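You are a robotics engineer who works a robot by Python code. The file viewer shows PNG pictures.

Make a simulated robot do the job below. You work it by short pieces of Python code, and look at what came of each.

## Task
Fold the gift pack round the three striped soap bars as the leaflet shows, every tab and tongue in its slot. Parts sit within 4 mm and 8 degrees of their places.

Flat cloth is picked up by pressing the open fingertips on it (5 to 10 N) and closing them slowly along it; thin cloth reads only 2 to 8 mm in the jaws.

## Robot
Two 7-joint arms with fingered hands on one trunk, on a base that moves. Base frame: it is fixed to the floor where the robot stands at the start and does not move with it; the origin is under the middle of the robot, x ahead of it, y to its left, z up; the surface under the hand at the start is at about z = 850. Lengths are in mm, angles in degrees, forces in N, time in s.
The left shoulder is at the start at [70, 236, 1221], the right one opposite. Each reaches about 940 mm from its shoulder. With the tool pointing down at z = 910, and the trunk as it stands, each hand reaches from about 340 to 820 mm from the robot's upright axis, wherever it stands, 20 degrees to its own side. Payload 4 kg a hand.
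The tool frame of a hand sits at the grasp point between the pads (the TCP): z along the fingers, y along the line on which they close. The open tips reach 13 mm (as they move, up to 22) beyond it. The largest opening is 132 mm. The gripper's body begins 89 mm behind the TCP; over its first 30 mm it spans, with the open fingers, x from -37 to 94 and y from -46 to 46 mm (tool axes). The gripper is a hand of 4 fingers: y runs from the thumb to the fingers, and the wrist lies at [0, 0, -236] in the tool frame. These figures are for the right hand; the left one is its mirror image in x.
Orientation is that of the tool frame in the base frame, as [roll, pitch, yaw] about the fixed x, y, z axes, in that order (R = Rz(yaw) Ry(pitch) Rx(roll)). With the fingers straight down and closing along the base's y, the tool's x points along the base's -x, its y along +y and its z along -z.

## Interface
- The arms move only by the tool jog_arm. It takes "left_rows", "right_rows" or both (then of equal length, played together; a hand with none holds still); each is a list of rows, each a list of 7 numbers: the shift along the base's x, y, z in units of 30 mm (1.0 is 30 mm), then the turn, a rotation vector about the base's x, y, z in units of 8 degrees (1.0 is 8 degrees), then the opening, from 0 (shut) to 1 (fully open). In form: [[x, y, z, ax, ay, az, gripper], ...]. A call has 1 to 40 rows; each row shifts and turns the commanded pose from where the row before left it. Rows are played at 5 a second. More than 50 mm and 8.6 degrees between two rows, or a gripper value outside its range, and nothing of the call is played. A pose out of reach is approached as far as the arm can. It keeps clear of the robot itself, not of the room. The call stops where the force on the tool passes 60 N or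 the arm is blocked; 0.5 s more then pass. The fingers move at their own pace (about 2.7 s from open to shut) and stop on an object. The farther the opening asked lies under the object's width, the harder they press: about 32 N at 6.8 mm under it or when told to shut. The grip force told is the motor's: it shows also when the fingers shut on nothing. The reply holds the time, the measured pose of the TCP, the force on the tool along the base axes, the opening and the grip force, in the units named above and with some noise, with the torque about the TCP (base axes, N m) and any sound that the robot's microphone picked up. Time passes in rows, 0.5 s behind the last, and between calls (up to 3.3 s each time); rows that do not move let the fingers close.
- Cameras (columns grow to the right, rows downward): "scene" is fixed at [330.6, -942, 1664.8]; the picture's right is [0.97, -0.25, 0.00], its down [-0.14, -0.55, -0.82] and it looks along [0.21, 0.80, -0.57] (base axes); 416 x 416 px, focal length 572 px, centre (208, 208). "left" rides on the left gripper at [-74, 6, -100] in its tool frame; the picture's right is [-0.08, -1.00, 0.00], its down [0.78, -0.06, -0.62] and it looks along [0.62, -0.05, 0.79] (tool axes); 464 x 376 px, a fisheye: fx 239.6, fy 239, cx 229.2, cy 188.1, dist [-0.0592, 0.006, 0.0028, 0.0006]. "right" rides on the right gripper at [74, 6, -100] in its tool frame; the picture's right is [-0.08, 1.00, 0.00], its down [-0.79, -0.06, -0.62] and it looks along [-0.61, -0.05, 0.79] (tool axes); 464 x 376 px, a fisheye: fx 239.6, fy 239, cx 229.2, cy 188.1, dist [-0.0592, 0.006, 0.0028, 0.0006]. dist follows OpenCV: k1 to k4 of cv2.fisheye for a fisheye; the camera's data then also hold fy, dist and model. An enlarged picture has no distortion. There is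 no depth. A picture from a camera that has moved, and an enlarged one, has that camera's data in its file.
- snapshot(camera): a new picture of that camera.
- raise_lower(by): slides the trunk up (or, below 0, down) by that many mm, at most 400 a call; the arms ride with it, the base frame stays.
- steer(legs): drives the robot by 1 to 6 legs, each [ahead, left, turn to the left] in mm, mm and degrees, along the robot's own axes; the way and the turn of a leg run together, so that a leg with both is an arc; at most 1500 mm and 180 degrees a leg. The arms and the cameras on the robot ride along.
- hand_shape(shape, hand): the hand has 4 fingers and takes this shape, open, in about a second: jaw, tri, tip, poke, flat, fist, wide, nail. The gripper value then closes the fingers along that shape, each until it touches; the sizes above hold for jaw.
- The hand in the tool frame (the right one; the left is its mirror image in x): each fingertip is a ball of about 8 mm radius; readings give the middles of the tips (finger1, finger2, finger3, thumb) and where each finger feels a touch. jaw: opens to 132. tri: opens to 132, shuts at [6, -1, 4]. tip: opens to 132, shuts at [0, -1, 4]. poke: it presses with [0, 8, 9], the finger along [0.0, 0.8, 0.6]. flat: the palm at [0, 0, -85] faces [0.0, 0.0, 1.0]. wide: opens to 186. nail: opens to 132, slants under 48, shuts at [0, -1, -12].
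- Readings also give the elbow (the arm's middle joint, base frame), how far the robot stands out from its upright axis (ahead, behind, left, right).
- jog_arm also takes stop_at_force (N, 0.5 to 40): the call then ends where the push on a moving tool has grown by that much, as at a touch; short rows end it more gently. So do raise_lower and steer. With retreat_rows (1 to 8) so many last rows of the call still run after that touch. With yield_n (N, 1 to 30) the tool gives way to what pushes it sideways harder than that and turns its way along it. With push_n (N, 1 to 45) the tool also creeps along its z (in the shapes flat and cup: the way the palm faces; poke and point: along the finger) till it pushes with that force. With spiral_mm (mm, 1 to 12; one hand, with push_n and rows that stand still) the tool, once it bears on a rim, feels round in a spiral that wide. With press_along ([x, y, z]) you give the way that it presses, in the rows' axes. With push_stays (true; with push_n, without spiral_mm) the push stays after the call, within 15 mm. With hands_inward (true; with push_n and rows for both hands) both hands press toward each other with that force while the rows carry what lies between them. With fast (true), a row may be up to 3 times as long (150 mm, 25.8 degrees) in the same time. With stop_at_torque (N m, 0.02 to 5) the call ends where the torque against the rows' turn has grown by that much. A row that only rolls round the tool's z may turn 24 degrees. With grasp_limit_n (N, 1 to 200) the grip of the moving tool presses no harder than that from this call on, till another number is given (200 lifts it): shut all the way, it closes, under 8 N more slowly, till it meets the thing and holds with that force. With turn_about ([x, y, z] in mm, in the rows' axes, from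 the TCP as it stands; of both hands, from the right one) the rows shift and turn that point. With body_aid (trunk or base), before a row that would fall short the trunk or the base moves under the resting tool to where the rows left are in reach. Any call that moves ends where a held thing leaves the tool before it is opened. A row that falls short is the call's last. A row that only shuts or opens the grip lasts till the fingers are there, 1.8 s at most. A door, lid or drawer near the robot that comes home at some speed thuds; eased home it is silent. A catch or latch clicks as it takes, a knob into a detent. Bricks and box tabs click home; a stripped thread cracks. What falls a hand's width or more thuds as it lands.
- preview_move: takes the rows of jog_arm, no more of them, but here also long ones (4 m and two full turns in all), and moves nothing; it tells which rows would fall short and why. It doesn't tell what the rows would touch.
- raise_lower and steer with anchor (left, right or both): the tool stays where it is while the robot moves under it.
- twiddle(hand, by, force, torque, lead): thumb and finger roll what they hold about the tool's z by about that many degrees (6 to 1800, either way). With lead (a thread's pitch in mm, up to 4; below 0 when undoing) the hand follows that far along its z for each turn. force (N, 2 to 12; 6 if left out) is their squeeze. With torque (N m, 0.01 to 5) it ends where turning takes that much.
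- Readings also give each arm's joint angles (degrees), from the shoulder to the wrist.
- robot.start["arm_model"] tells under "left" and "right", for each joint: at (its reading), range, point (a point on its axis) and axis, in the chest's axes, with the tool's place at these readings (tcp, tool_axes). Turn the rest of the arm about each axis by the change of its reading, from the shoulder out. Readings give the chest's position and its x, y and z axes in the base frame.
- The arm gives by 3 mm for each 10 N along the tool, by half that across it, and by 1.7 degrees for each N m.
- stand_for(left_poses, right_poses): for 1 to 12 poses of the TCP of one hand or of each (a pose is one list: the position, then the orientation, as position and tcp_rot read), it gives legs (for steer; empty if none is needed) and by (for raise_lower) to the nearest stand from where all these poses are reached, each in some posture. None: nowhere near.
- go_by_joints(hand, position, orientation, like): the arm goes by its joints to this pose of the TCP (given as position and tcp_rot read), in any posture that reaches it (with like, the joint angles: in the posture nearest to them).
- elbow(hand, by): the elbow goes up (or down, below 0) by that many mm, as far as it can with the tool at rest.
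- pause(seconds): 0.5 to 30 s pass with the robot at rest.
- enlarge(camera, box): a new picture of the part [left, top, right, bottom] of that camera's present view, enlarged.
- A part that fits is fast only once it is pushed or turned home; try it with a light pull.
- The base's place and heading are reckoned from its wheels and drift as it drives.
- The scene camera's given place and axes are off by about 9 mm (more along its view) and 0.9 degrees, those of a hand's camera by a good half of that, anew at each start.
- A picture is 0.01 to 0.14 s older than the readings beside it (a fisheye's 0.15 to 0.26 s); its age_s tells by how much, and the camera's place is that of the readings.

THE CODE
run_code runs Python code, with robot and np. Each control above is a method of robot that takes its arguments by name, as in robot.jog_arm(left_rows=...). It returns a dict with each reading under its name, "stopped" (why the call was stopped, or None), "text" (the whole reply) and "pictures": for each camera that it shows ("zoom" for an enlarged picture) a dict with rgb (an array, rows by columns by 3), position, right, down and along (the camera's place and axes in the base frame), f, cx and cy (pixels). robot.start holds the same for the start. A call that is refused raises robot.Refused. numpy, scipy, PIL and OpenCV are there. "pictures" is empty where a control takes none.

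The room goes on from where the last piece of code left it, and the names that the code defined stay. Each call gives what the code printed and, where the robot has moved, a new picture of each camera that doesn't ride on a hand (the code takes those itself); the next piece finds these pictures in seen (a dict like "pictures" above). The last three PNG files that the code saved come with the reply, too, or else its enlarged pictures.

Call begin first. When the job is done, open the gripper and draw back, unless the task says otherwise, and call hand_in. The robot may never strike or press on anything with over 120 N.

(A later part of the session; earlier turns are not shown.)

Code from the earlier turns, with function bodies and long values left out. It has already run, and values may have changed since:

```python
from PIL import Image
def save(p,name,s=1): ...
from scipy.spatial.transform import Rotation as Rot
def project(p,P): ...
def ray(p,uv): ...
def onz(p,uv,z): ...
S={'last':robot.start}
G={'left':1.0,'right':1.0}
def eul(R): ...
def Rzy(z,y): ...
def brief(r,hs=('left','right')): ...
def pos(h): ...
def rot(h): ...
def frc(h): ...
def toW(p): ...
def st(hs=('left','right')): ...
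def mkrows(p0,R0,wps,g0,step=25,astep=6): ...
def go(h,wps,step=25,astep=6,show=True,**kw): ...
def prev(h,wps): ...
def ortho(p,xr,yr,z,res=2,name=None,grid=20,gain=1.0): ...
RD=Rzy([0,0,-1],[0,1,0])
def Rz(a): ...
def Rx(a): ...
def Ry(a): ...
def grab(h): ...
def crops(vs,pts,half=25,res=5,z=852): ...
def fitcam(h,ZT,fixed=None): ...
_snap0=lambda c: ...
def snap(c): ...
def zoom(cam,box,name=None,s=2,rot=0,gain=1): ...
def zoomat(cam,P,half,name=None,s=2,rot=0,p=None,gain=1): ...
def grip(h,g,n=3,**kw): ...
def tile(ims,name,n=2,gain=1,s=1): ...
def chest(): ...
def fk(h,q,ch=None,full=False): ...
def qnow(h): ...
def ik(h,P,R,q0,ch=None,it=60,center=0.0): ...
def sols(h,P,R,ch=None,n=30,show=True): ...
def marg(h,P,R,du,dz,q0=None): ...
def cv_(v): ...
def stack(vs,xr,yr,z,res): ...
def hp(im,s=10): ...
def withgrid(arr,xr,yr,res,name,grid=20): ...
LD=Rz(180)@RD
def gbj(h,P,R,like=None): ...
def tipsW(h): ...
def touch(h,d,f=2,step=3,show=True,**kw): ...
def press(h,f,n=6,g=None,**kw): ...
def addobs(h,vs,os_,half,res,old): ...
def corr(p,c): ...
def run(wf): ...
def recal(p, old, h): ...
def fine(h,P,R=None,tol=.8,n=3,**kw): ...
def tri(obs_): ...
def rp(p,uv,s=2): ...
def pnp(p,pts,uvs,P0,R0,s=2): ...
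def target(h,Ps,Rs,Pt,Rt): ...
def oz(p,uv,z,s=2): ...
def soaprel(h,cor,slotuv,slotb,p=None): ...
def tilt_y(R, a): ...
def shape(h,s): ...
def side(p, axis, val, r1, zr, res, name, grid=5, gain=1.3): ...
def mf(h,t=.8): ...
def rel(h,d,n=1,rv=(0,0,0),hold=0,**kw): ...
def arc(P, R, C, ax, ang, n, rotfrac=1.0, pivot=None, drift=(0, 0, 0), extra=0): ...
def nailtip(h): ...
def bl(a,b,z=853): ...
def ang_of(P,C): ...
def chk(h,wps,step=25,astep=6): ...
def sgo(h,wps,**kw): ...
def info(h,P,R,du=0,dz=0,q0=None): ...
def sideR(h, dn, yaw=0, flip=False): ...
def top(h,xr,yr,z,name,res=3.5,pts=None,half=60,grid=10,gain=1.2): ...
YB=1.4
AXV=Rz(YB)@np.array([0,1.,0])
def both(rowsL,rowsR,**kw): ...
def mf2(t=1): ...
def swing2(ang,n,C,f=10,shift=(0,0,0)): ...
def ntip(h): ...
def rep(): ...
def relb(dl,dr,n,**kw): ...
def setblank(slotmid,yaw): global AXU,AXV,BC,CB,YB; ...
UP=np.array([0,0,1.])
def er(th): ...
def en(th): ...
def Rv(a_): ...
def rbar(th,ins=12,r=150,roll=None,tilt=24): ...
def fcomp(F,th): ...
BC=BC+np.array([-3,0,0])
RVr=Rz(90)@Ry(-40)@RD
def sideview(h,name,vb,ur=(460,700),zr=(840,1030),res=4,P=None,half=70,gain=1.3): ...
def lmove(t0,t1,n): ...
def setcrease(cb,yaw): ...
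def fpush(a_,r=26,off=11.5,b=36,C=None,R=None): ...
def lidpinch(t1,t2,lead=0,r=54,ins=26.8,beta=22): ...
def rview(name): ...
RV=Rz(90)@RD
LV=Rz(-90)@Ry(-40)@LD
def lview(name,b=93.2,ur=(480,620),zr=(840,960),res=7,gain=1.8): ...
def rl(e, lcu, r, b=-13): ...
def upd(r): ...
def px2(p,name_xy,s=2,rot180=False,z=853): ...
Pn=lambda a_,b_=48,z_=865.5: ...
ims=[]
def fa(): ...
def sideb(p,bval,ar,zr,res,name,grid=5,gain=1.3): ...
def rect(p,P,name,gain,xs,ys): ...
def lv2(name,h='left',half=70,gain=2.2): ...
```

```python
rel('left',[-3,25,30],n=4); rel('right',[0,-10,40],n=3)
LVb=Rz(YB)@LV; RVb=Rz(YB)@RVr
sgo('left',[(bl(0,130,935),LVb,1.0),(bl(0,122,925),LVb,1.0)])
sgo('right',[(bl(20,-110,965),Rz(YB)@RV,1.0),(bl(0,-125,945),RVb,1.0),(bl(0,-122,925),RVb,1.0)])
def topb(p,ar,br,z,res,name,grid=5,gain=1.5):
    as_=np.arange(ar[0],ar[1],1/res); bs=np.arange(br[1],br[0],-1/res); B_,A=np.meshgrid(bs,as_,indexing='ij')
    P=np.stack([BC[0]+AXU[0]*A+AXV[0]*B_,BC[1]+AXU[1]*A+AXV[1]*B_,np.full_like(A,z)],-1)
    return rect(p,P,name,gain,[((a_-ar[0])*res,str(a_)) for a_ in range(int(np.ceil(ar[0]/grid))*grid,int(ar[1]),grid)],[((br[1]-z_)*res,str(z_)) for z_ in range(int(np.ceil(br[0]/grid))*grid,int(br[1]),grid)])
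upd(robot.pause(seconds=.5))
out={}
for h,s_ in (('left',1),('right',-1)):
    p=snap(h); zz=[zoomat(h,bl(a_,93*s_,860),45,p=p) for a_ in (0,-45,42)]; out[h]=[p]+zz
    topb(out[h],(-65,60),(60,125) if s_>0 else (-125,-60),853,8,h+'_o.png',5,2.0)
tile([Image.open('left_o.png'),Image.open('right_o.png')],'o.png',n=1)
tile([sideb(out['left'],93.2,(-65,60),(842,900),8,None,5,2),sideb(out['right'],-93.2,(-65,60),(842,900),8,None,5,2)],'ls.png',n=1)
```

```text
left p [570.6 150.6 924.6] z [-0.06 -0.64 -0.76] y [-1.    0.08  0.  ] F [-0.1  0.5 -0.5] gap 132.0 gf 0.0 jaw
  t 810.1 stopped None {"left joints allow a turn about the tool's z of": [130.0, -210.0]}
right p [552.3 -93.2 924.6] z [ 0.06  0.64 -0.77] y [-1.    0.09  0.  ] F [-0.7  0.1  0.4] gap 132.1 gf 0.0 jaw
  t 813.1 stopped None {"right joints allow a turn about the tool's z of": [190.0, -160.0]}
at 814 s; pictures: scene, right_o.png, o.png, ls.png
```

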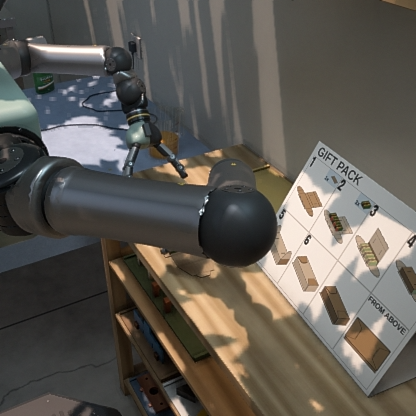

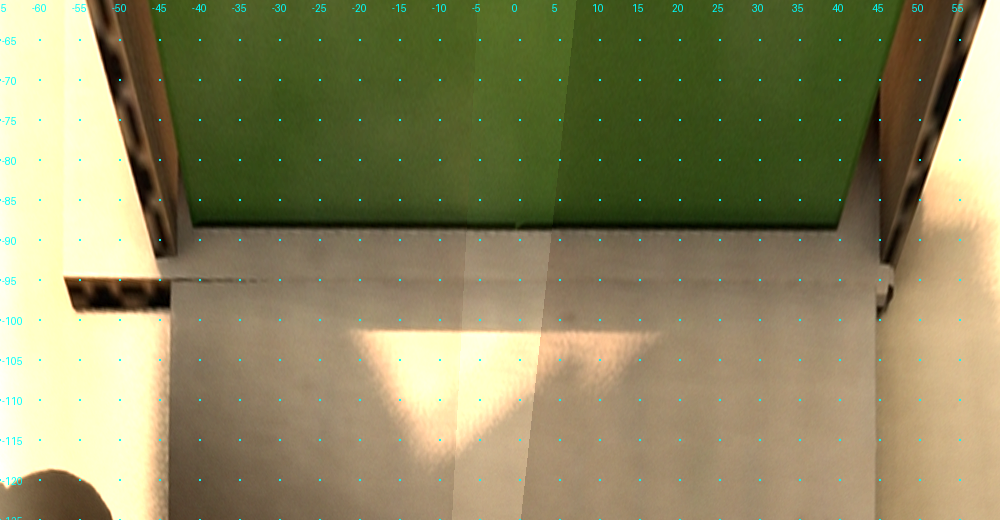

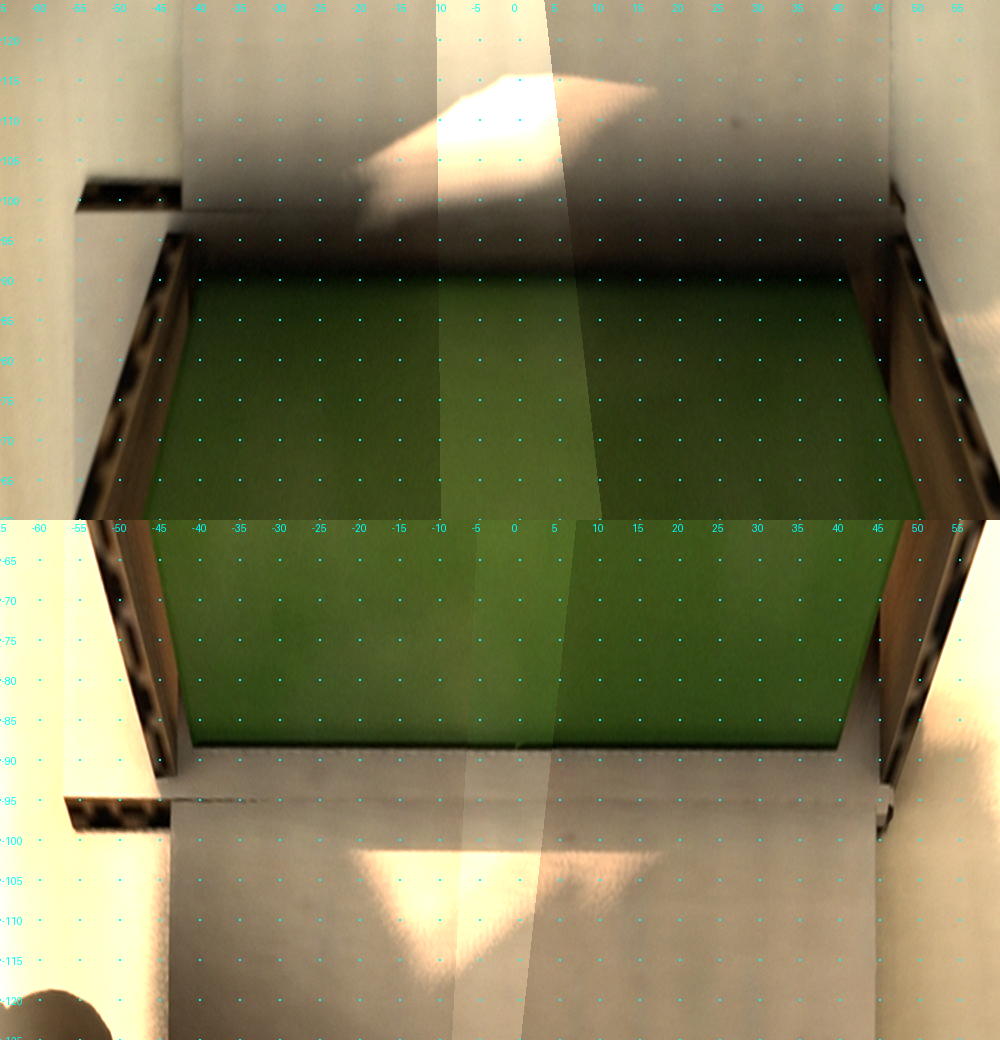

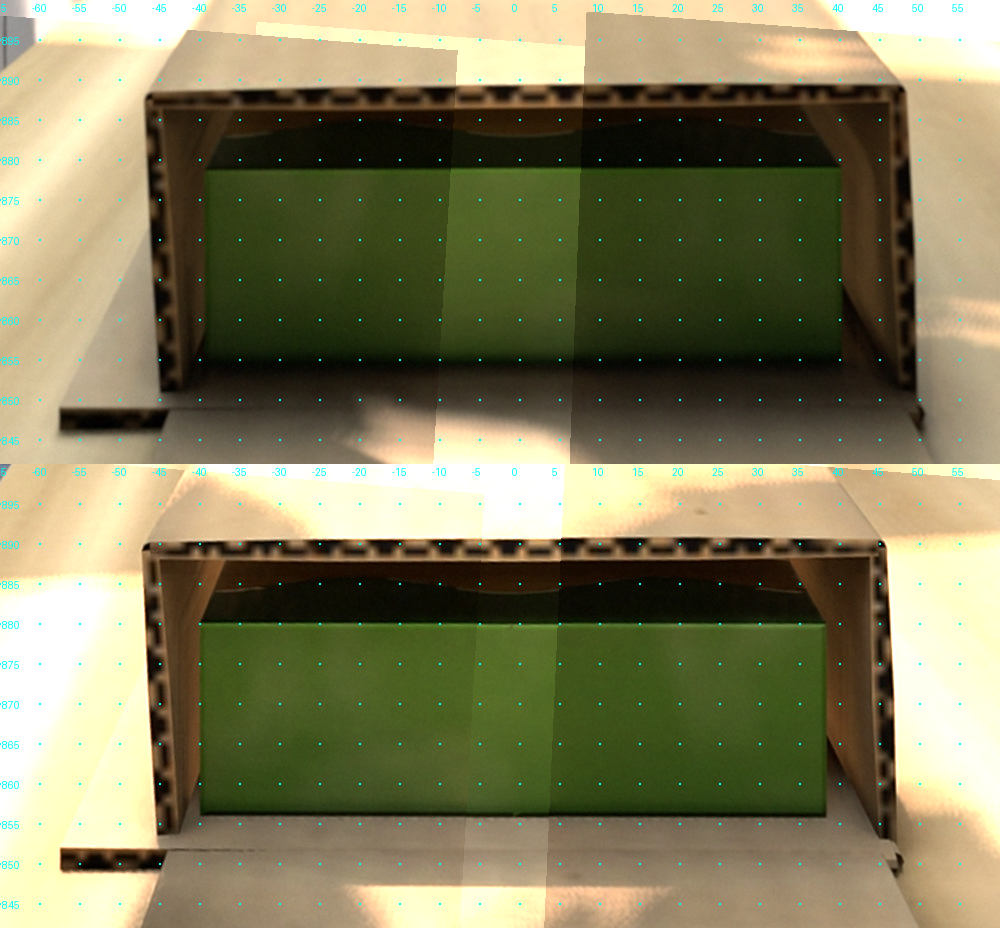

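```python
setblank(bl(-45.7+1.2,1.8)[:2],-5.4); print(BC)
RVy=Rz(YB)@RV; LVy=Rz(YB)@Rz(-90)@LD
def rotU(ang): return Rot.from_rotvec(AXU*ang,degrees=True).as_matrix()
# right end: lifting = rotation about -U ; left end: about +U
info('right',bl(0,-186.5,853),RVy)
for t_,b_,z_ in ((40,-151,922),(60,-112,938),(69,-112,938)):
    info('right',bl(0,b_,z_),rotU(-t_)@RVy); info('left',bl(0,-b_,z_),rotU(t_)@LVy)
info('left',bl(0,186.5,853),LVy)
sgo('left',[(bl(0,190,990),LVb,1.0)])
sgo('right',[(bl(0,-160,960),Rz(YB)@Rz(90)@Ry(-20)@RD,0.6),(bl(0,-186.5,930),RVy,0.33)])
shape('right','nail'); grip('right',0.32,n=8); st(('right',)); print(S['last']['right_fingertips'])
sgo('right',[(bl(0,-186.5,885),RVy,0.32)])
upd(robot.pause(seconds=.5)); p=snap('right'); zz=[zoomat('right',bl(0,-180,853),55,p=p)]
topb([p]+zz,(-50,50),(-205,-125),853,9,'o.png',5,1.6); save(p,'r.png',2)
```

```text
[562.35  30.09   0.  ]
right [ 545. -156.  853.] m 19 [ 106.   33. -120.  121.  -65.    0.   -0.] elbow [ 488. -405. 1286.] j5 [ 544. -156. 1168.] wrist [ 545. -156. 1089.]
right [ 548. -120.  922.] m 7 [ 120.  -16. -135.   99.  -77.   35.    9.] elbow [ 484. -118. 1363.] j5 [ 522.   71. 1157.] wrist [ 562.   31. 1103.]
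left [577. 180. 922.] m 7 [ 120.   -7. -136.  107.  -77.   21.    1.] elbow [ 496.  167. 1372.] j5 [ 529.  -15. 1159.] wrist [ 562.   29. 1103.]
right [552. -81. 938.] m -119 [ 113.  -23. -147.   75.  -84.   52.  -11.] elbow [ 488.  -86. 1319.] j5 [ 611.   87. 1132.] wrist [ 654.   31. 1097.]
left [573. 142. 938.] m -56 [ 115.  -23. -145.   91.  -84.   34.   -5.] elbow [ 484.   82. 1330.] j5 [ 546.  -79. 1106.] wrist [ 589.  -25. 1069.]
right [552. -81. 938.] m -168 [ 116.  -23. -147.   68.  -84.   62.  -22.] elbow [ 483.  -86. 1332.] j5 [ 636.   91. 1174.] wrist [ 681.   36. 1141.]
left [573. 142. 938.] m -109 [ 110.  -23. -147.   83.  -84.   37.  -10.] elbow [ 493.   83. 1303.] j5 [ 574.  -80. 1088.] wrist [ 614.  -24. 1050.]
left [580. 216. 853.] m 17 [ 105.   42. -120.  115.  -67.    1.  -25.] elbow [ 460.  448. 1275.] j5 [ 578.  215. 1168.] wrist [ 580.  216. 1089.]
left p [581.1 219.8 988.6] z [-0.06 -0.64 -0.77] y [-1.    0.09  0.  ] F [ 0.4 -0.5  0.8] gap 132.1 gf 0.0 jaw
  t 814.9 stopped None {"left joints allow a turn about the tool's z of": [120.0, -220.0]}
right p [ 544.7 -156.1  930.1] z [-0.  0. -1.] y [-1.    0.09  0.  ] F [-1.  -1.1  0.1] gap 46.3 gf 0.6 jaw
  t 817.0 stopped None {"right joints allow a turn about the tool's z of": [170.0, -180.0]}
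right p [ 543.8 -155.5  929.7] z [-0.  0. -1.] y [-1.    0.09  0.  ] F [ 0.2 -1.1  0.6] gap 41.2 gf 0.2 nail
  t 821.6 stopped None {'left_mean force': [-0.04, -0.05, -0.06], 'right_mean force': [-0.21, -0.13, 0.04], "right joints allow a turn about the tool's z of": [170.0, -180.0]}
[[23.5, 103.1, -11.5], [-0.1, 28.8, -11.1], [-23.1, 102.0, -12.5], [0.3, -31.3, -12.2]]
right p [ 544.7 -155.2  886.4] z [ 0. -0. -1.] y [-1.    0.09 -0.  ] F [-0.4  0.1  0.4] gap 41.2 gf 0.0 nail
  t 822.6 stopped None {"right joints allow a turn about the tool's z of": [170.0, -180.0]}
at 823 s; pictures: scene, o.png, r.png
```

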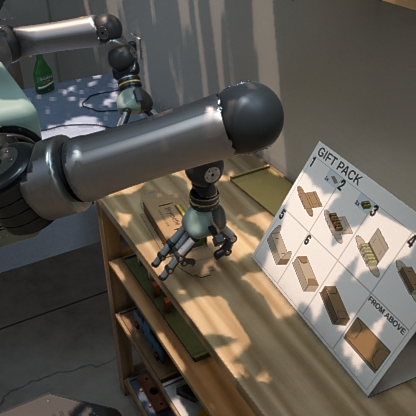

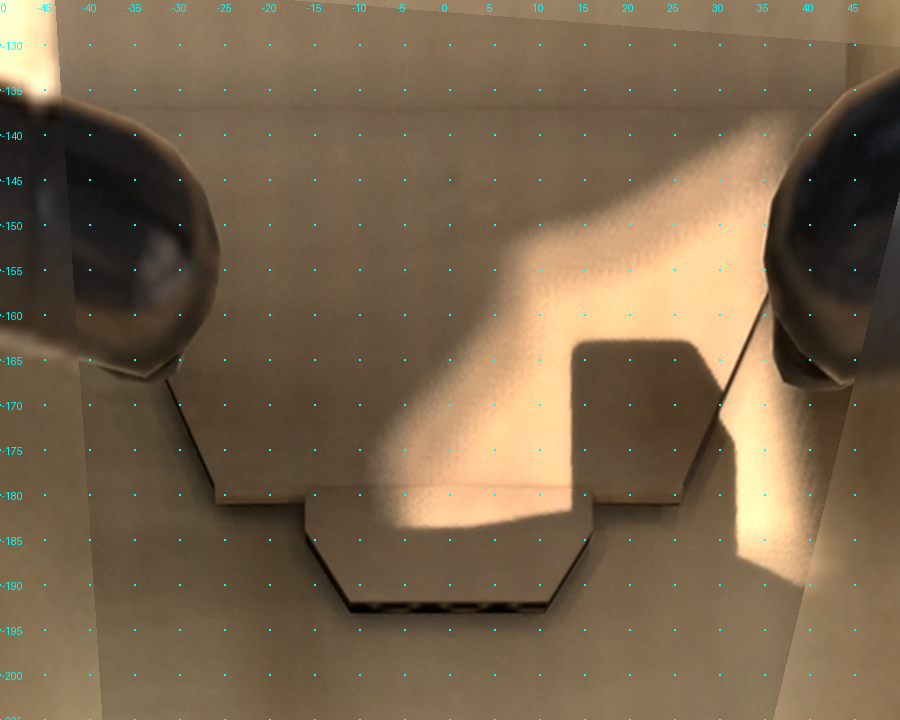

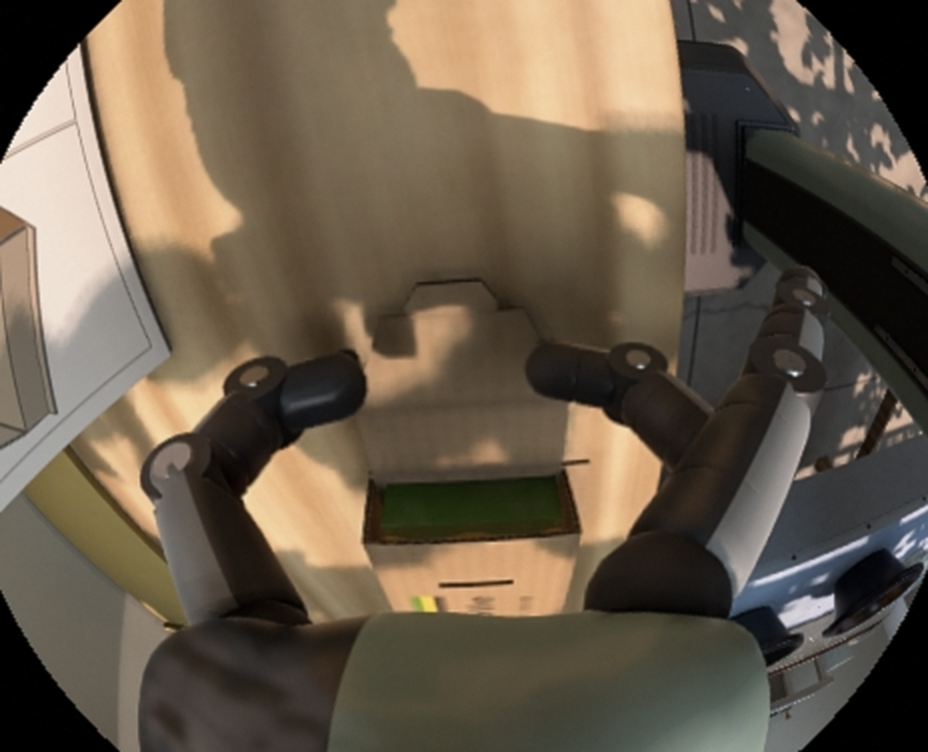

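```python
def inb(P): return Rz(-YB)@(np.array(P,float)-BC)
sgo('right',[(bl(-1.2,-188.5,860),RVy,0.30)]); fine('right',bl(-1.2,-188.5,857),RVy)
r=press('right',3,n=6,push_stays=False); print(inb(pos('right')))
upd(robot.pause(seconds=.5)); p=snap('right'); zz=[zoomat('right',bl(0,-185,853),55,p=p)]
topb([p]+zz,(-50,50),(-205,-160),853,10,'o.png',5,2.0); print(inb(pos('right')), frc('right'), S['last'].get('right_touch'))
```

```text
right p [ 543.5 -158.4  859.8] z [-0.  0. -1.] y [-1.    0.09  0.  ] F [-0.3 -0.7 -0.6] gap 40.4 gf 0.1 nail
  t 824.0 stopped None {"right joints allow a turn about the tool's z of": [170.0, -180.0]}
right p [ 546.7 -156.9  856.4] z [-0.  0. -1.] y [-1.    0.09  0.  ] F [ 0.8  0.5 -0.5] gap 40.4 gf 0.2 nail
  t 825.9 stopped None {"right joints allow a turn about the tool's z of": [170.0, -180.0]}
right p [ 546.2 -155.   850.1] z [-0.  0. -1.] y [-1.    0.09  0.  ] F [-1.2 -0.4  0.3] gap 40.4 gf 0.1 nail
  t 827.6 stopped None {'left_mean force': [0.03, -0.22, 0.1], 'right_mean force': [-0.3, -0.11, 0.02], "right joints allow a turn about the tool's z of": [170.0, -180.0]}
[   1.33 -185.84  850.1 ]
[   0.95 -185.67  849.8 ] [ 0.24  0.14 -0.1 ] None
at 828 s; pictures: scene, o.png
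```

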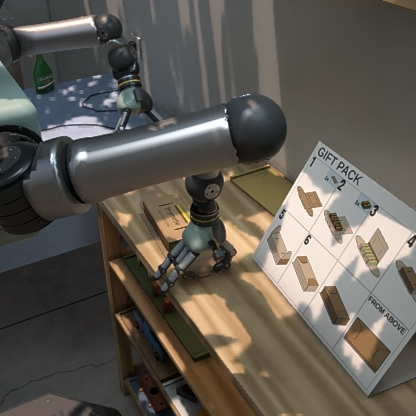

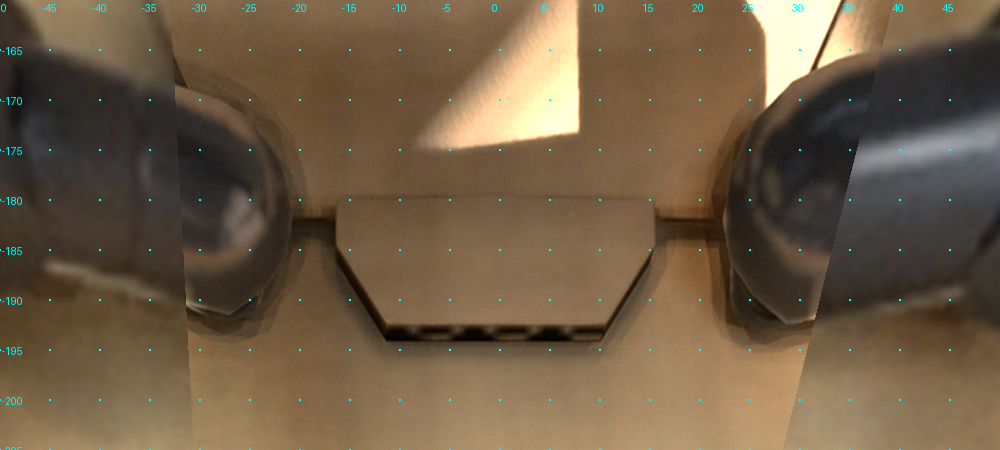

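```python
r=rel('right',-AXV*1.3-AXU*1.2,n=2,hold=1); print(inb(pos('right')))
r=press('right',3,n=7,push_stays=True); print(inb(pos('right')))
mf('right',.5); p=snap('right'); zz=[zoomat('right',bl(0,-185,853),55,p=p)]
topb([p]+zz,(-50,50),(-205,-160),853,10,'o.png',5,2.0); print(inb(pos('right')), S['last']['right_fingertips'])
zoomat('scene',bl(0,-185,860),18,'s.png',gain=1.5)
```

```text
[  -0.38 -187.57  850.5 ]
right p [ 542.9 -157.1  847.1] z [-0.  0. -1.] y [-1.    0.09  0.  ] F [-0.6  0.9  2.5] gap 40.2 gf 0.0 nail
  t 830.4 stopped None {'left_mean force': [0.06, 0.16, 0.13], 'right_mean force': [0.24, -0.23, 1.66], 'right_still pressing with': 3, 'right_touch': [None, [1.3, 23.5, -2.6], None, [-0.3, -29.2, -3.7]], "right joints allow a turn about the tool's z of": [170.0, -170.0]}
[  -1.7  -188.16  847.1 ]
right p [ 543.  -157.1  847.3] meanF [-0.28 -0.34  2.8 ] touch [None, [1.1, 23.2, -3.7], None, [0.0, -29.1, -3.6]] gap 39.3
[  -1.6  -188.18  847.3 ] [[23.5, 103.1, -11.5], [-0.8, 28.4, -10.4], [-23.1, 102.0, -12.5], [-0.3, -29.2, -11.5]]
at 831 s; pictures: scene, o.png, s.png
```

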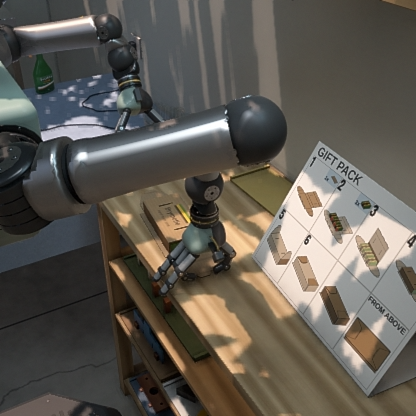

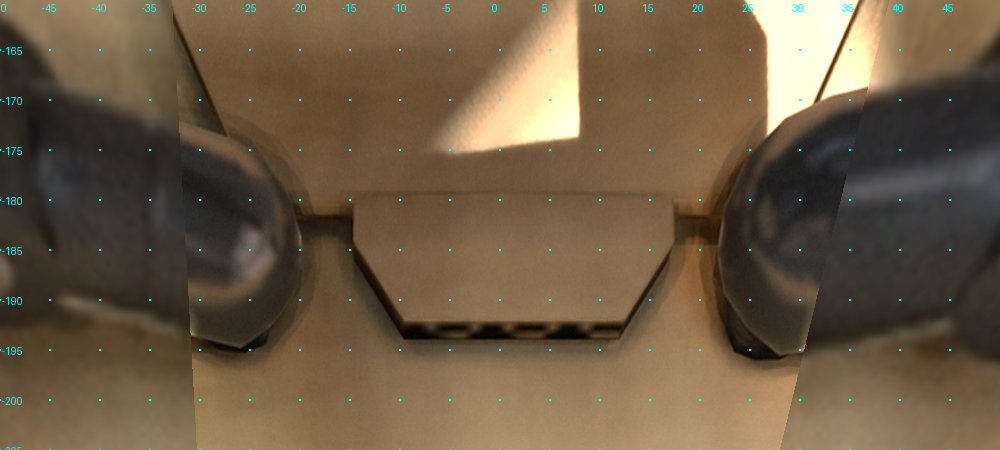

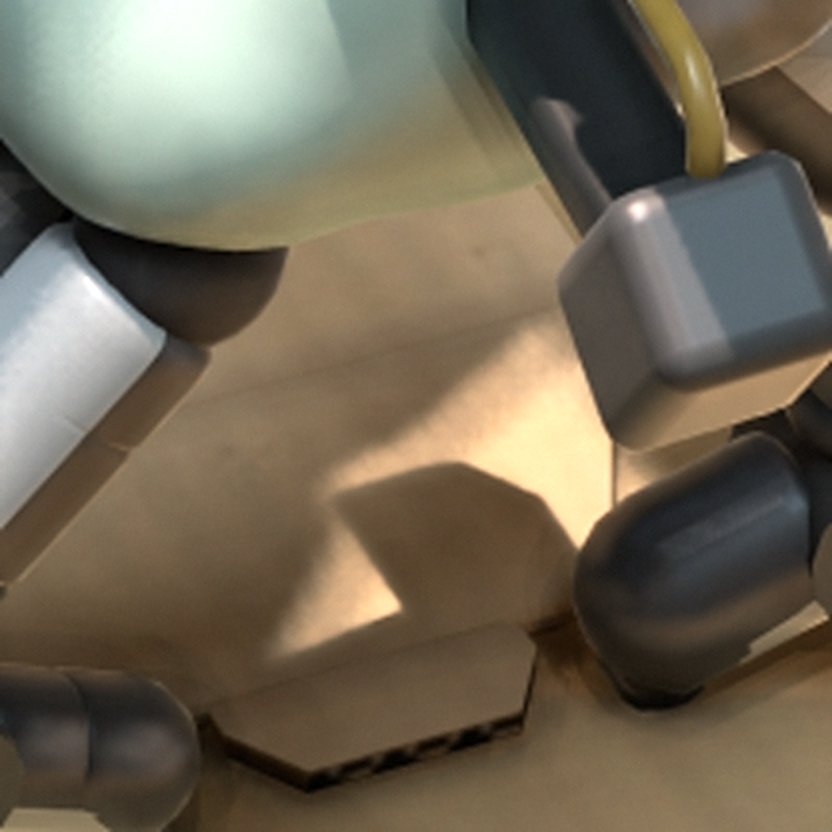

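```python
r=rel('right',AXV*2.2,n=3,hold=1,push_n=2,push_stays=True); print(inb(pos('right')))
G['right']=0.1
r=upd(robot.jog_arm(right_rows=[[0,0,0,0,0,0,0.1]]*8,push_n=2,grasp_limit_n=8,push_stays=True)); st(('right',)); print(inb(pos('right')), S['last']['right_fingertips'])
mf('right',.5); p=snap('right'); zz=[zoomat('right',bl(0,-185,853),55,p=p)]
topb([p]+zz,(-50,50),(-205,-160),853,10,'o.png',5,2.0)
zoomat('scene',bl(0,-185,860),18,'s.png',gain=1.5)
```

```text
[  -0.89 -186.37  847.5 ]
right p [ 542.6 -154.5  847.4] z [-0.01  0.   -1.  ] y [-0.99  0.1   0.01] F [-3.9  0.1  2. ] gap 23.1 gf 7.8 nail
  t 833.9 stopped None {'left_mean force': [-0.29, 0.04, -0.03], 'right_mean force': [-0.95, -0.85, 1.93], 'right_still pressing with': 2, 'right_touch': [[22.3, 83.3, -2.2], [-3.1, 13.7, -3.9], [-24.7, 88.2, -2.4], [-3.8, -17.5, -3.9]], "right joints allow a turn about the tool's z of": [170.0, -180.0]}
[  -2.29 -185.63  847.4 ] [[23.0, 89.7, -2.9], [0.1, 18.0, -11.7], [-23.0, 93.0, -5.3], [-0.1, -23.7, -12.2]]
right p [ 542.2 -154.5  847.5] meanF [-5.36  0.17  2.24] touch [[22.3, 82.4, -2.0], [-2.6, 14.1, -3.9], [-23.7, 87.5, -2.3], [-3.9, -18.2, -3.9]] gap 23.1
at 834 s; pictures: scene, o.png, s.png
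```

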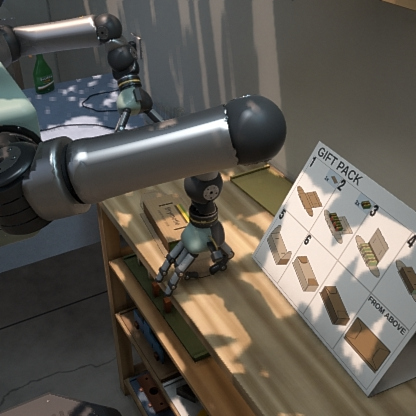

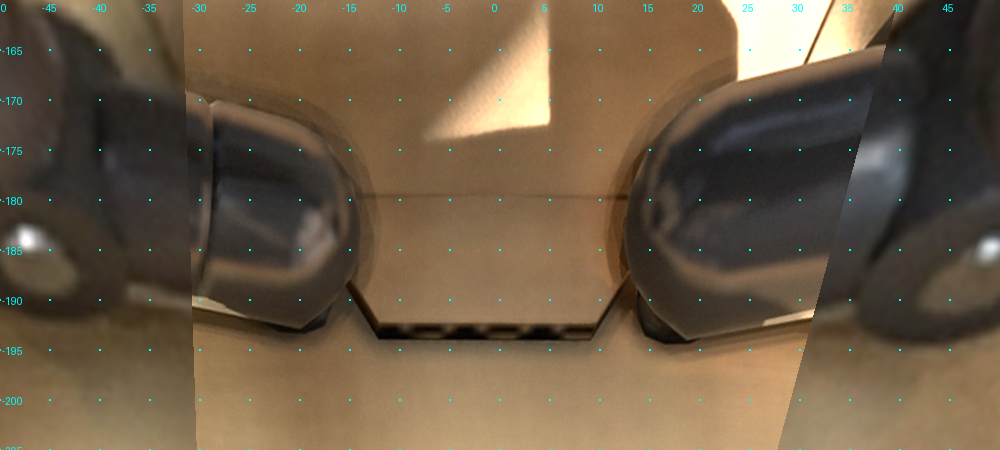

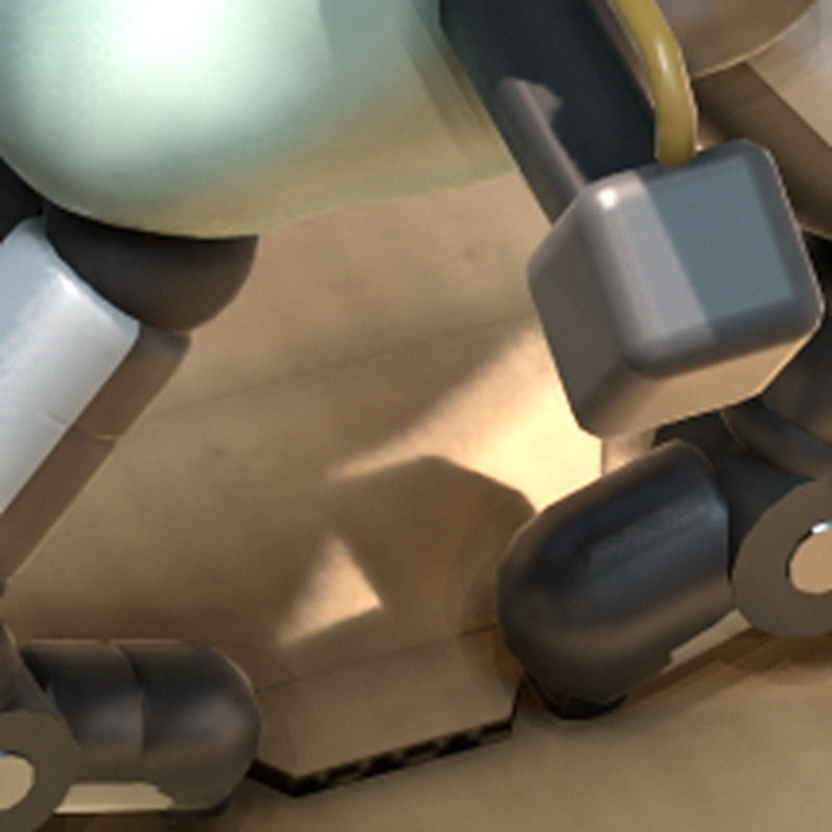

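```python
def liftpath(h,s_,angs,tiltf=0.56,short=0.8,piv=(-3.3,0,-3.9)):
    P0=pos(h); R0=rot(h); pv=np.array(piv,float)*[(-s_),1,1]; c0=P0+R0@pv; q=inb(c0); rad=abs(q[1])-95.4; w=[]
    for t_ in angs:
        r_=rad-short*min(t_/20,1); R=rotU(s_*t_*tiltf)@R0
        c=bl(q[0],s_*(95.4+r_*np.cos(np.radians(t_))),c0[2]+r_*np.sin(np.radians(t_)))
        w.append((c-R@pv,R,None,1))
    return w
angs=[1.5,3.5,6,9,13,18,23,28,33,38,43,48,53,57,60]
w=liftpath('right',-1,angs); print(inb(w[-1][0])); info('right',w[-1][0],w[-1][1])
r=sgo('right',w); mf('right',.5)
zoomat('scene',bl(0,-125,890),45,'s.png',gain=1.3); save(snap('right'),'r.png',2)
```

```text
[  -2.7  -143.39  924.6 ]
right [ 546. -112.  925.] m 11 [ 121.  -11. -132.  103.  -73.   32.   12.] elbow [ 489. -149. 1378.] j5 [ 523.   51. 1182.] wrist [ 561.   17. 1122.]
right p [ 547.7 -112.6  924. ] z [-0.06 -0.55 -0.83] y [-0.99  0.1   0.  ] F [-0.5 -0.3 -1.5] gap 21.3 gf 8.0 nail
  t 837.8 stopped None {'right_touch': [None, [-4.1, 12.7, -2.6], None, [-3.9, -17.3, -2.9]], "right joints allow a turn about the tool's z of": [160.0, -110.0]}
right p [ 547.8 -112.5  923.8] meanF [-0.27 -0.38 -1.11] touch [None, [-4.3, 13.9, -3.4], None, [-3.6, -17.8, -3.2]] gap 21.3
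at 838 s; pictures: scene, s.png, r.png
```

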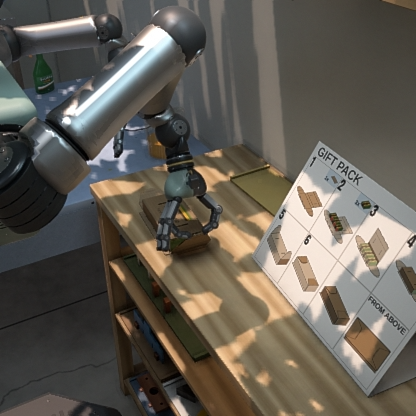

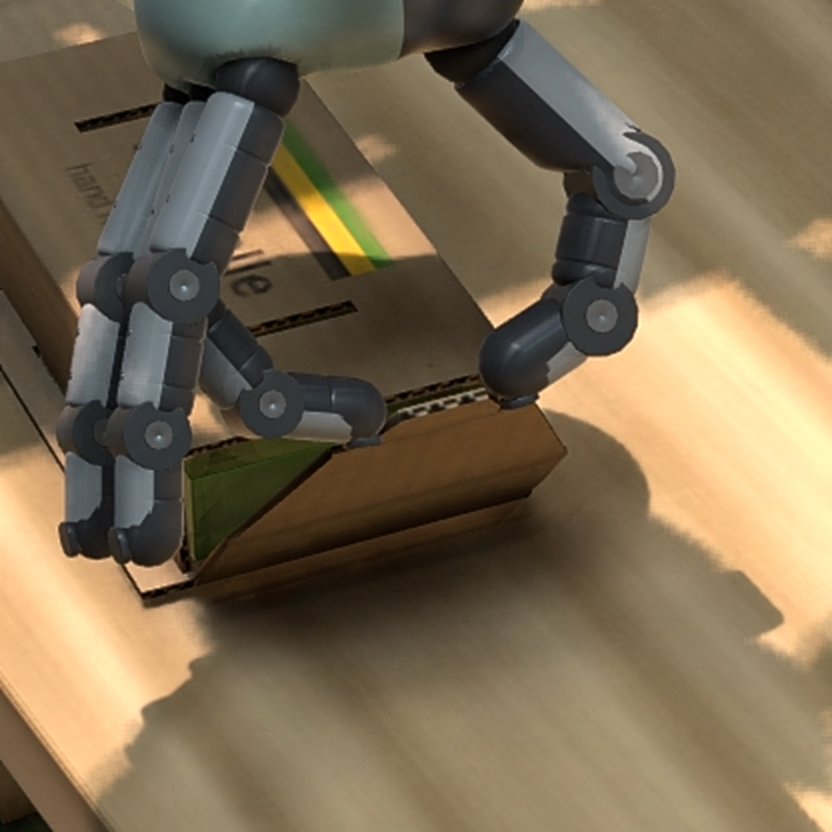

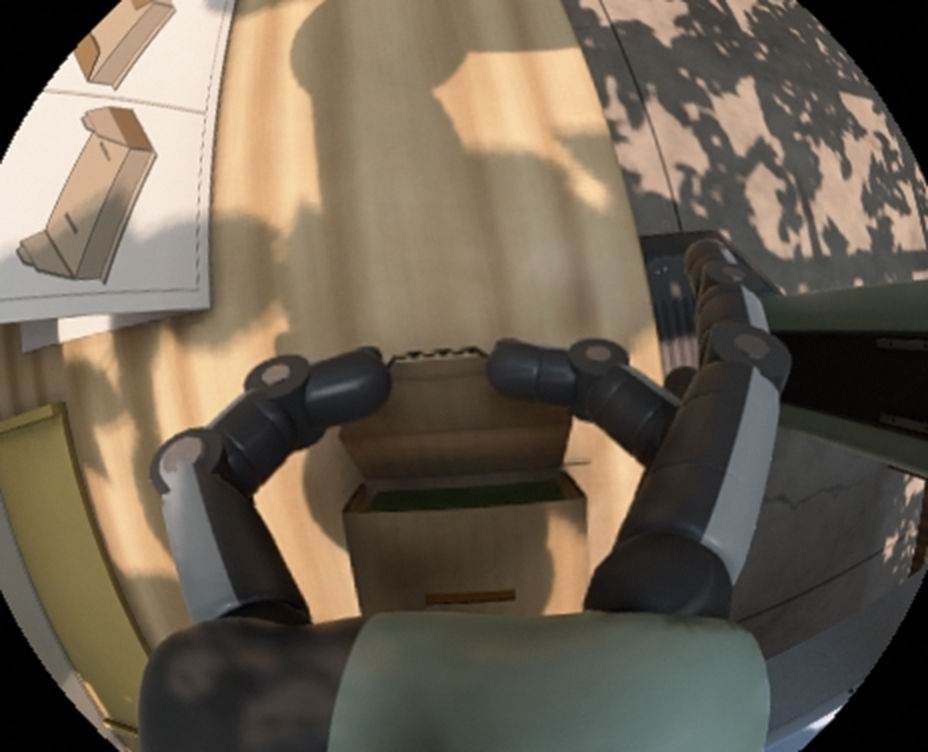

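```python
def swing(h,s_,t0,angs,tilts,piv=(-3.8,0,-3.2)):
    P0=pos(h); R0=rot(h); pv=np.array(piv,float)*[(-s_),1,1]; c0=P0+R0@pv; q=inb(c0); rad=np.hypot(abs(q[1])-95.4,c0[2]-851.5); w=[]
    print('pivot angle',np.degrees(np.arctan2(c0[2]-851.5,abs(q[1])-95.4)),'rad',rad)
    for t_,tl in zip(angs,tilts):
        R=rotU(s_*tl)@R0
        c=bl(q[0],s_*(95.4+rad*np.cos(np.radians(t_))),851.5+rad*np.sin(np.radians(t_)))
        w.append((c-R@pv,R,None,1))
    return w
w=swing('right',-1,60,[63,66,62,56,50,45],[0,0,0,0,-2,-4]); r=sgo('right',w); mf('right',.5)
grip('right',0.33,n=5); mf('right',.5)
r=rel('right',[0,15,35],n=4)
zoomat('scene',bl(0,-125,890),45,'s.png',gain=1.3); save(snap('right'),'r.png',2)
RDy=Rz(YB)@RD; LDy=Rz(YB)@LD
for t_ in (-60,-45,-30,0,30,40,50):
    info('right',bl(0,-150,925),rotU(-t_)@RDy)
for t_ in (-60,-45,-30,0,30,40,50):
    info('left',bl(0,150,925),rotU(t_)@LDy)
```

```text
pivot angle 59.44543606843467 rad 84.6110928802874
right p [ 546.1 -130.3  910.6] z [-0.06 -0.49 -0.87] y [-0.99  0.1   0.01] F [ 0.5  0.2 -0.1] gap 21.3 gf 8.6 nail
  t 840.0 stopped None {'right_touch': [None, [-4.1, 13.0, -3.3], None, [-3.5, -19.2, -2.8]], "right joints allow a turn about the tool's z of": [160.0, -170.0]}
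right p [ 546.1 -130.1  910.8] meanF [ 0.27 -0.61 -0.4 ] touch [None, [-3.6, 13.0, -3.8], None, [-4.5, -18.4, -3.1]] gap 21.3
right p [ 546.1 -130.   911. ] meanF [-0.13  0.24 -0.16] touch None gap 42.1
right [ 548. -119.  925.] m 22 [ 56.  74. -76. 122. -32.  22.  53.] elbow [ 298. -561. 1158.] j5 [ 501. -375. 1095.] wrist [ 529. -323. 1043.]
right [ 548. -119.  925.] m 18 [ 73.  70. -84. 126. -46.  12.  62.] elbow [ 336. -550. 1181.] j5 [ 514. -333. 1152.] wrist [ 532. -286. 1092.]
right [ 548. -119.  925.] m 16 [ 93.  60. -99. 128. -56.   6.  74.] elbow [ 392. -520. 1227.] j5 [ 526. -273. 1198.] wrist [ 537. -237. 1130.]
right [ 548. -119.  925.] m 20 [ 117.   28. -119.  123.  -64.   12.   97.] elbow [ 483. -373. 1352.] j5 [ 533. -120. 1238.] wrist [ 548. -119. 1161.]
right [ 548. -119.  925.] m 12 [ 122.   -6. -130.  107.  -72.   29.  102.] elbow [ 494. -176. 1384.] j5 [ 525.   29. 1193.] wrist [ 559.   -2. 1130.]
right [ 548. -119.  925.] m 7 [ 120.  -16. -134.  100.  -77.   35.   99.] elbow [ 485. -117. 1366.] j5 [ 522.   72. 1160.] wrist [ 563.   32. 1106.]
right [ 548. -119.  925.] m -14 [ 116.  -23. -139.   91.  -84.   39.   93.] elbow [ 482.  -80. 1335.] j5 [ 532.  100. 1124.] wrist [ 576.   51. 1081.]
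left [576. 179. 925.] m 38 [ 71.  70. -87. 106. -44.  41.  39.] elbow [ 329.  553. 1175.] j5 [ 566.  417. 1108.] wrist [ 596.  383. 1043.]
left [576. 179. 925.] m 32 [ 84.  68. -94. 112. -52.  29.  44.] elbow [ 347.  547. 1202.] j5 [ 569.  377. 1160.] wrist [ 592.  346. 1092.]
left [576. 179. 925.] m 25 [  97.   62. -103.  116.  -59.   19.   53.] elbow [ 380.  528. 1238.] j5 [ 569.  322. 1202.] wrist [ 588.  297. 1130.]
left [576. 179. 925.] m 17 [ 117.   36. -121.  119.  -67.   11.   74.] elbow [ 462.  420. 1339.] j5 [ 561.  176. 1238.] wrist [ 576.  179. 1161.]
left [576. 179. 925.] m 11 [ 122.    3. -133.  112.  -73.   18.   89.] elbow [ 497.  229. 1387.] j5 [ 538.   27. 1194.] wrist [ 565.   62. 1130.]
left [576. 179. 925.] m 7 [ 120.   -8. -136.  107.  -77.   22.   91.] elbow [ 496.  167. 1375.] j5 [ 529.  -15. 1162.] wrist [ 562.   28. 1106.]
left [576. 179. 925.] m 2 [ 117.  -17. -140.  101.  -82.   25.   90.] elbow [ 491.  113. 1349.] j5 [ 521.  -52. 1122.] wrist [ 559.   -1. 1077.]
at 845 s; pictures: scene, s.png, r.png
```

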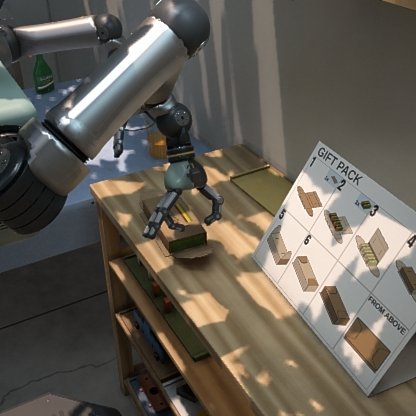

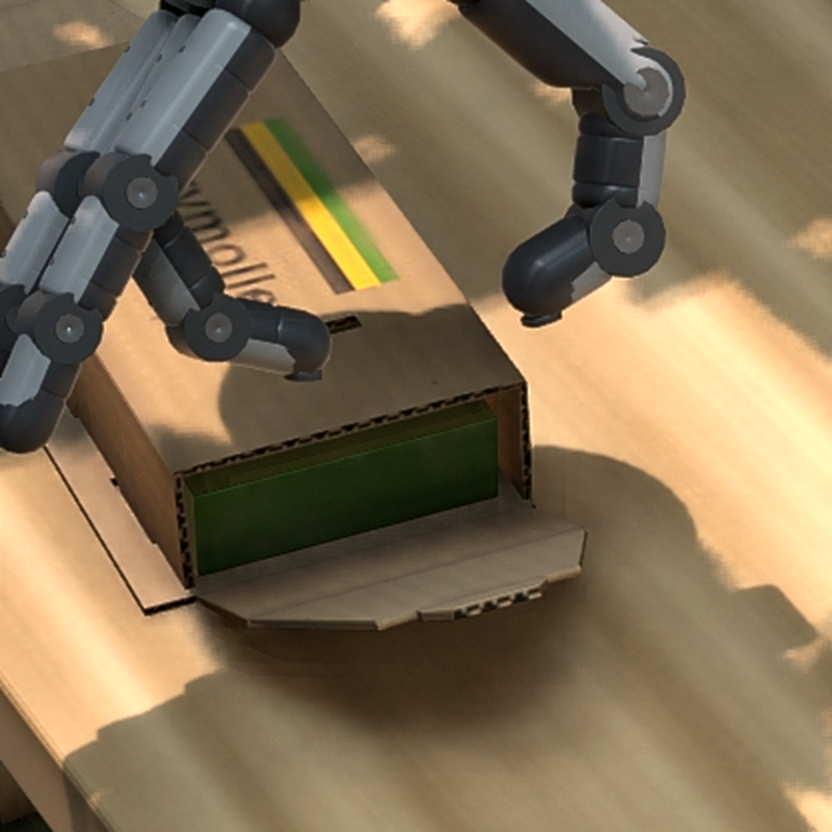

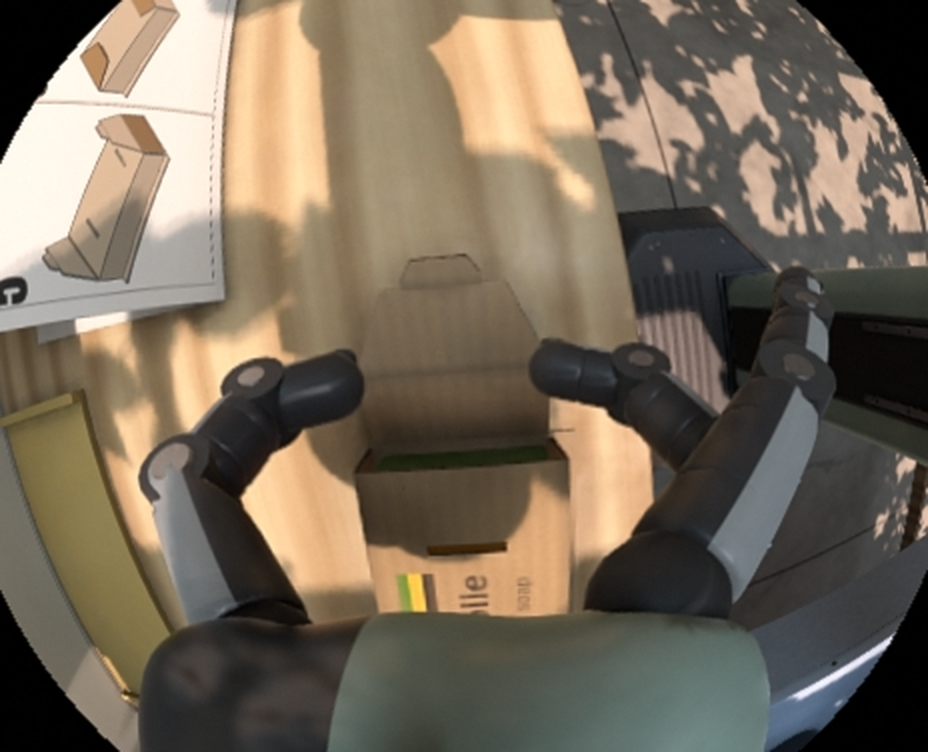

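```python
sgo('right',[(bl(0,-170,1010),RVy,0.33)])
sgo('left',[(bl(0,186.5,940),LVy,0.33)])
shape('left','nail'); grip('left',0.30,n=8,grasp_limit_n=8); print(S['last']['left_fingertips'])
grip('left',0.1,n=5); print(S['last']['left_fingertips']); grip('left',0.30,n=6); print(S['last']['left_fingertips'])
sgo('left',[(bl(0,186.5,880),LVy,0.30)])
upd(robot.pause(seconds=.5)); p=snap('left'); zz=[zoomat('left',bl(0,180,853),55,p=p)]
topb([p]+zz,(-50,50),(125,205),853,9,'o.png',5,1.6); save(p,'l.png',2)
```

```text
right p [ 545.1 -143.5 1007.8] z [ 0.01 -0.   -1.  ] y [-1.    0.09 -0.01] F [ 0.2  0.3 -0.1] gap 42.1 gf 0.0 nail
  t 846.0 stopped None {"right joints allow a turn about the tool's z of": [170.0, -180.0]}
left p [581.3 216.8 939.1] z [-0.   -0.01 -1.  ] y [-0.99  0.1   0.  ] F [0.9 0.1 0.2] gap 48.7 gf 0.0 jaw
  t 847.9 stopped None {"left joints allow a turn about the tool's z of": [150.0, -190.0]}
[[-23.3, 102.0, -10.6], [0.8, 27.5, -11.5], [23.0, 101.8, -11.8], [-0.2, -30.0, -11.2]]
[[-23.8, 103.1, -12.8], [-0.1, 13.6, -10.7], [22.3, 98.7, -9.2], [0.5, -15.9, -12.1]]
[[-23.8, 103.1, -12.8], [0.7, 27.8, -10.3], [22.7, 102.1, -12.1], [0.5, -30.3, -12.0]]
left p [578.  213.2 879.2] z [-0.01 -0.01 -1.  ] y [-1.    0.09  0.01] F [ 0.3  1.  -0.4] gap 37.4 gf 0.0 nail
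  t 858.6 stopped None {"left joints allow a turn about the tool's z of": [150.0, -190.0]}
at 859 s; pictures: scene, o.png, l.png
```

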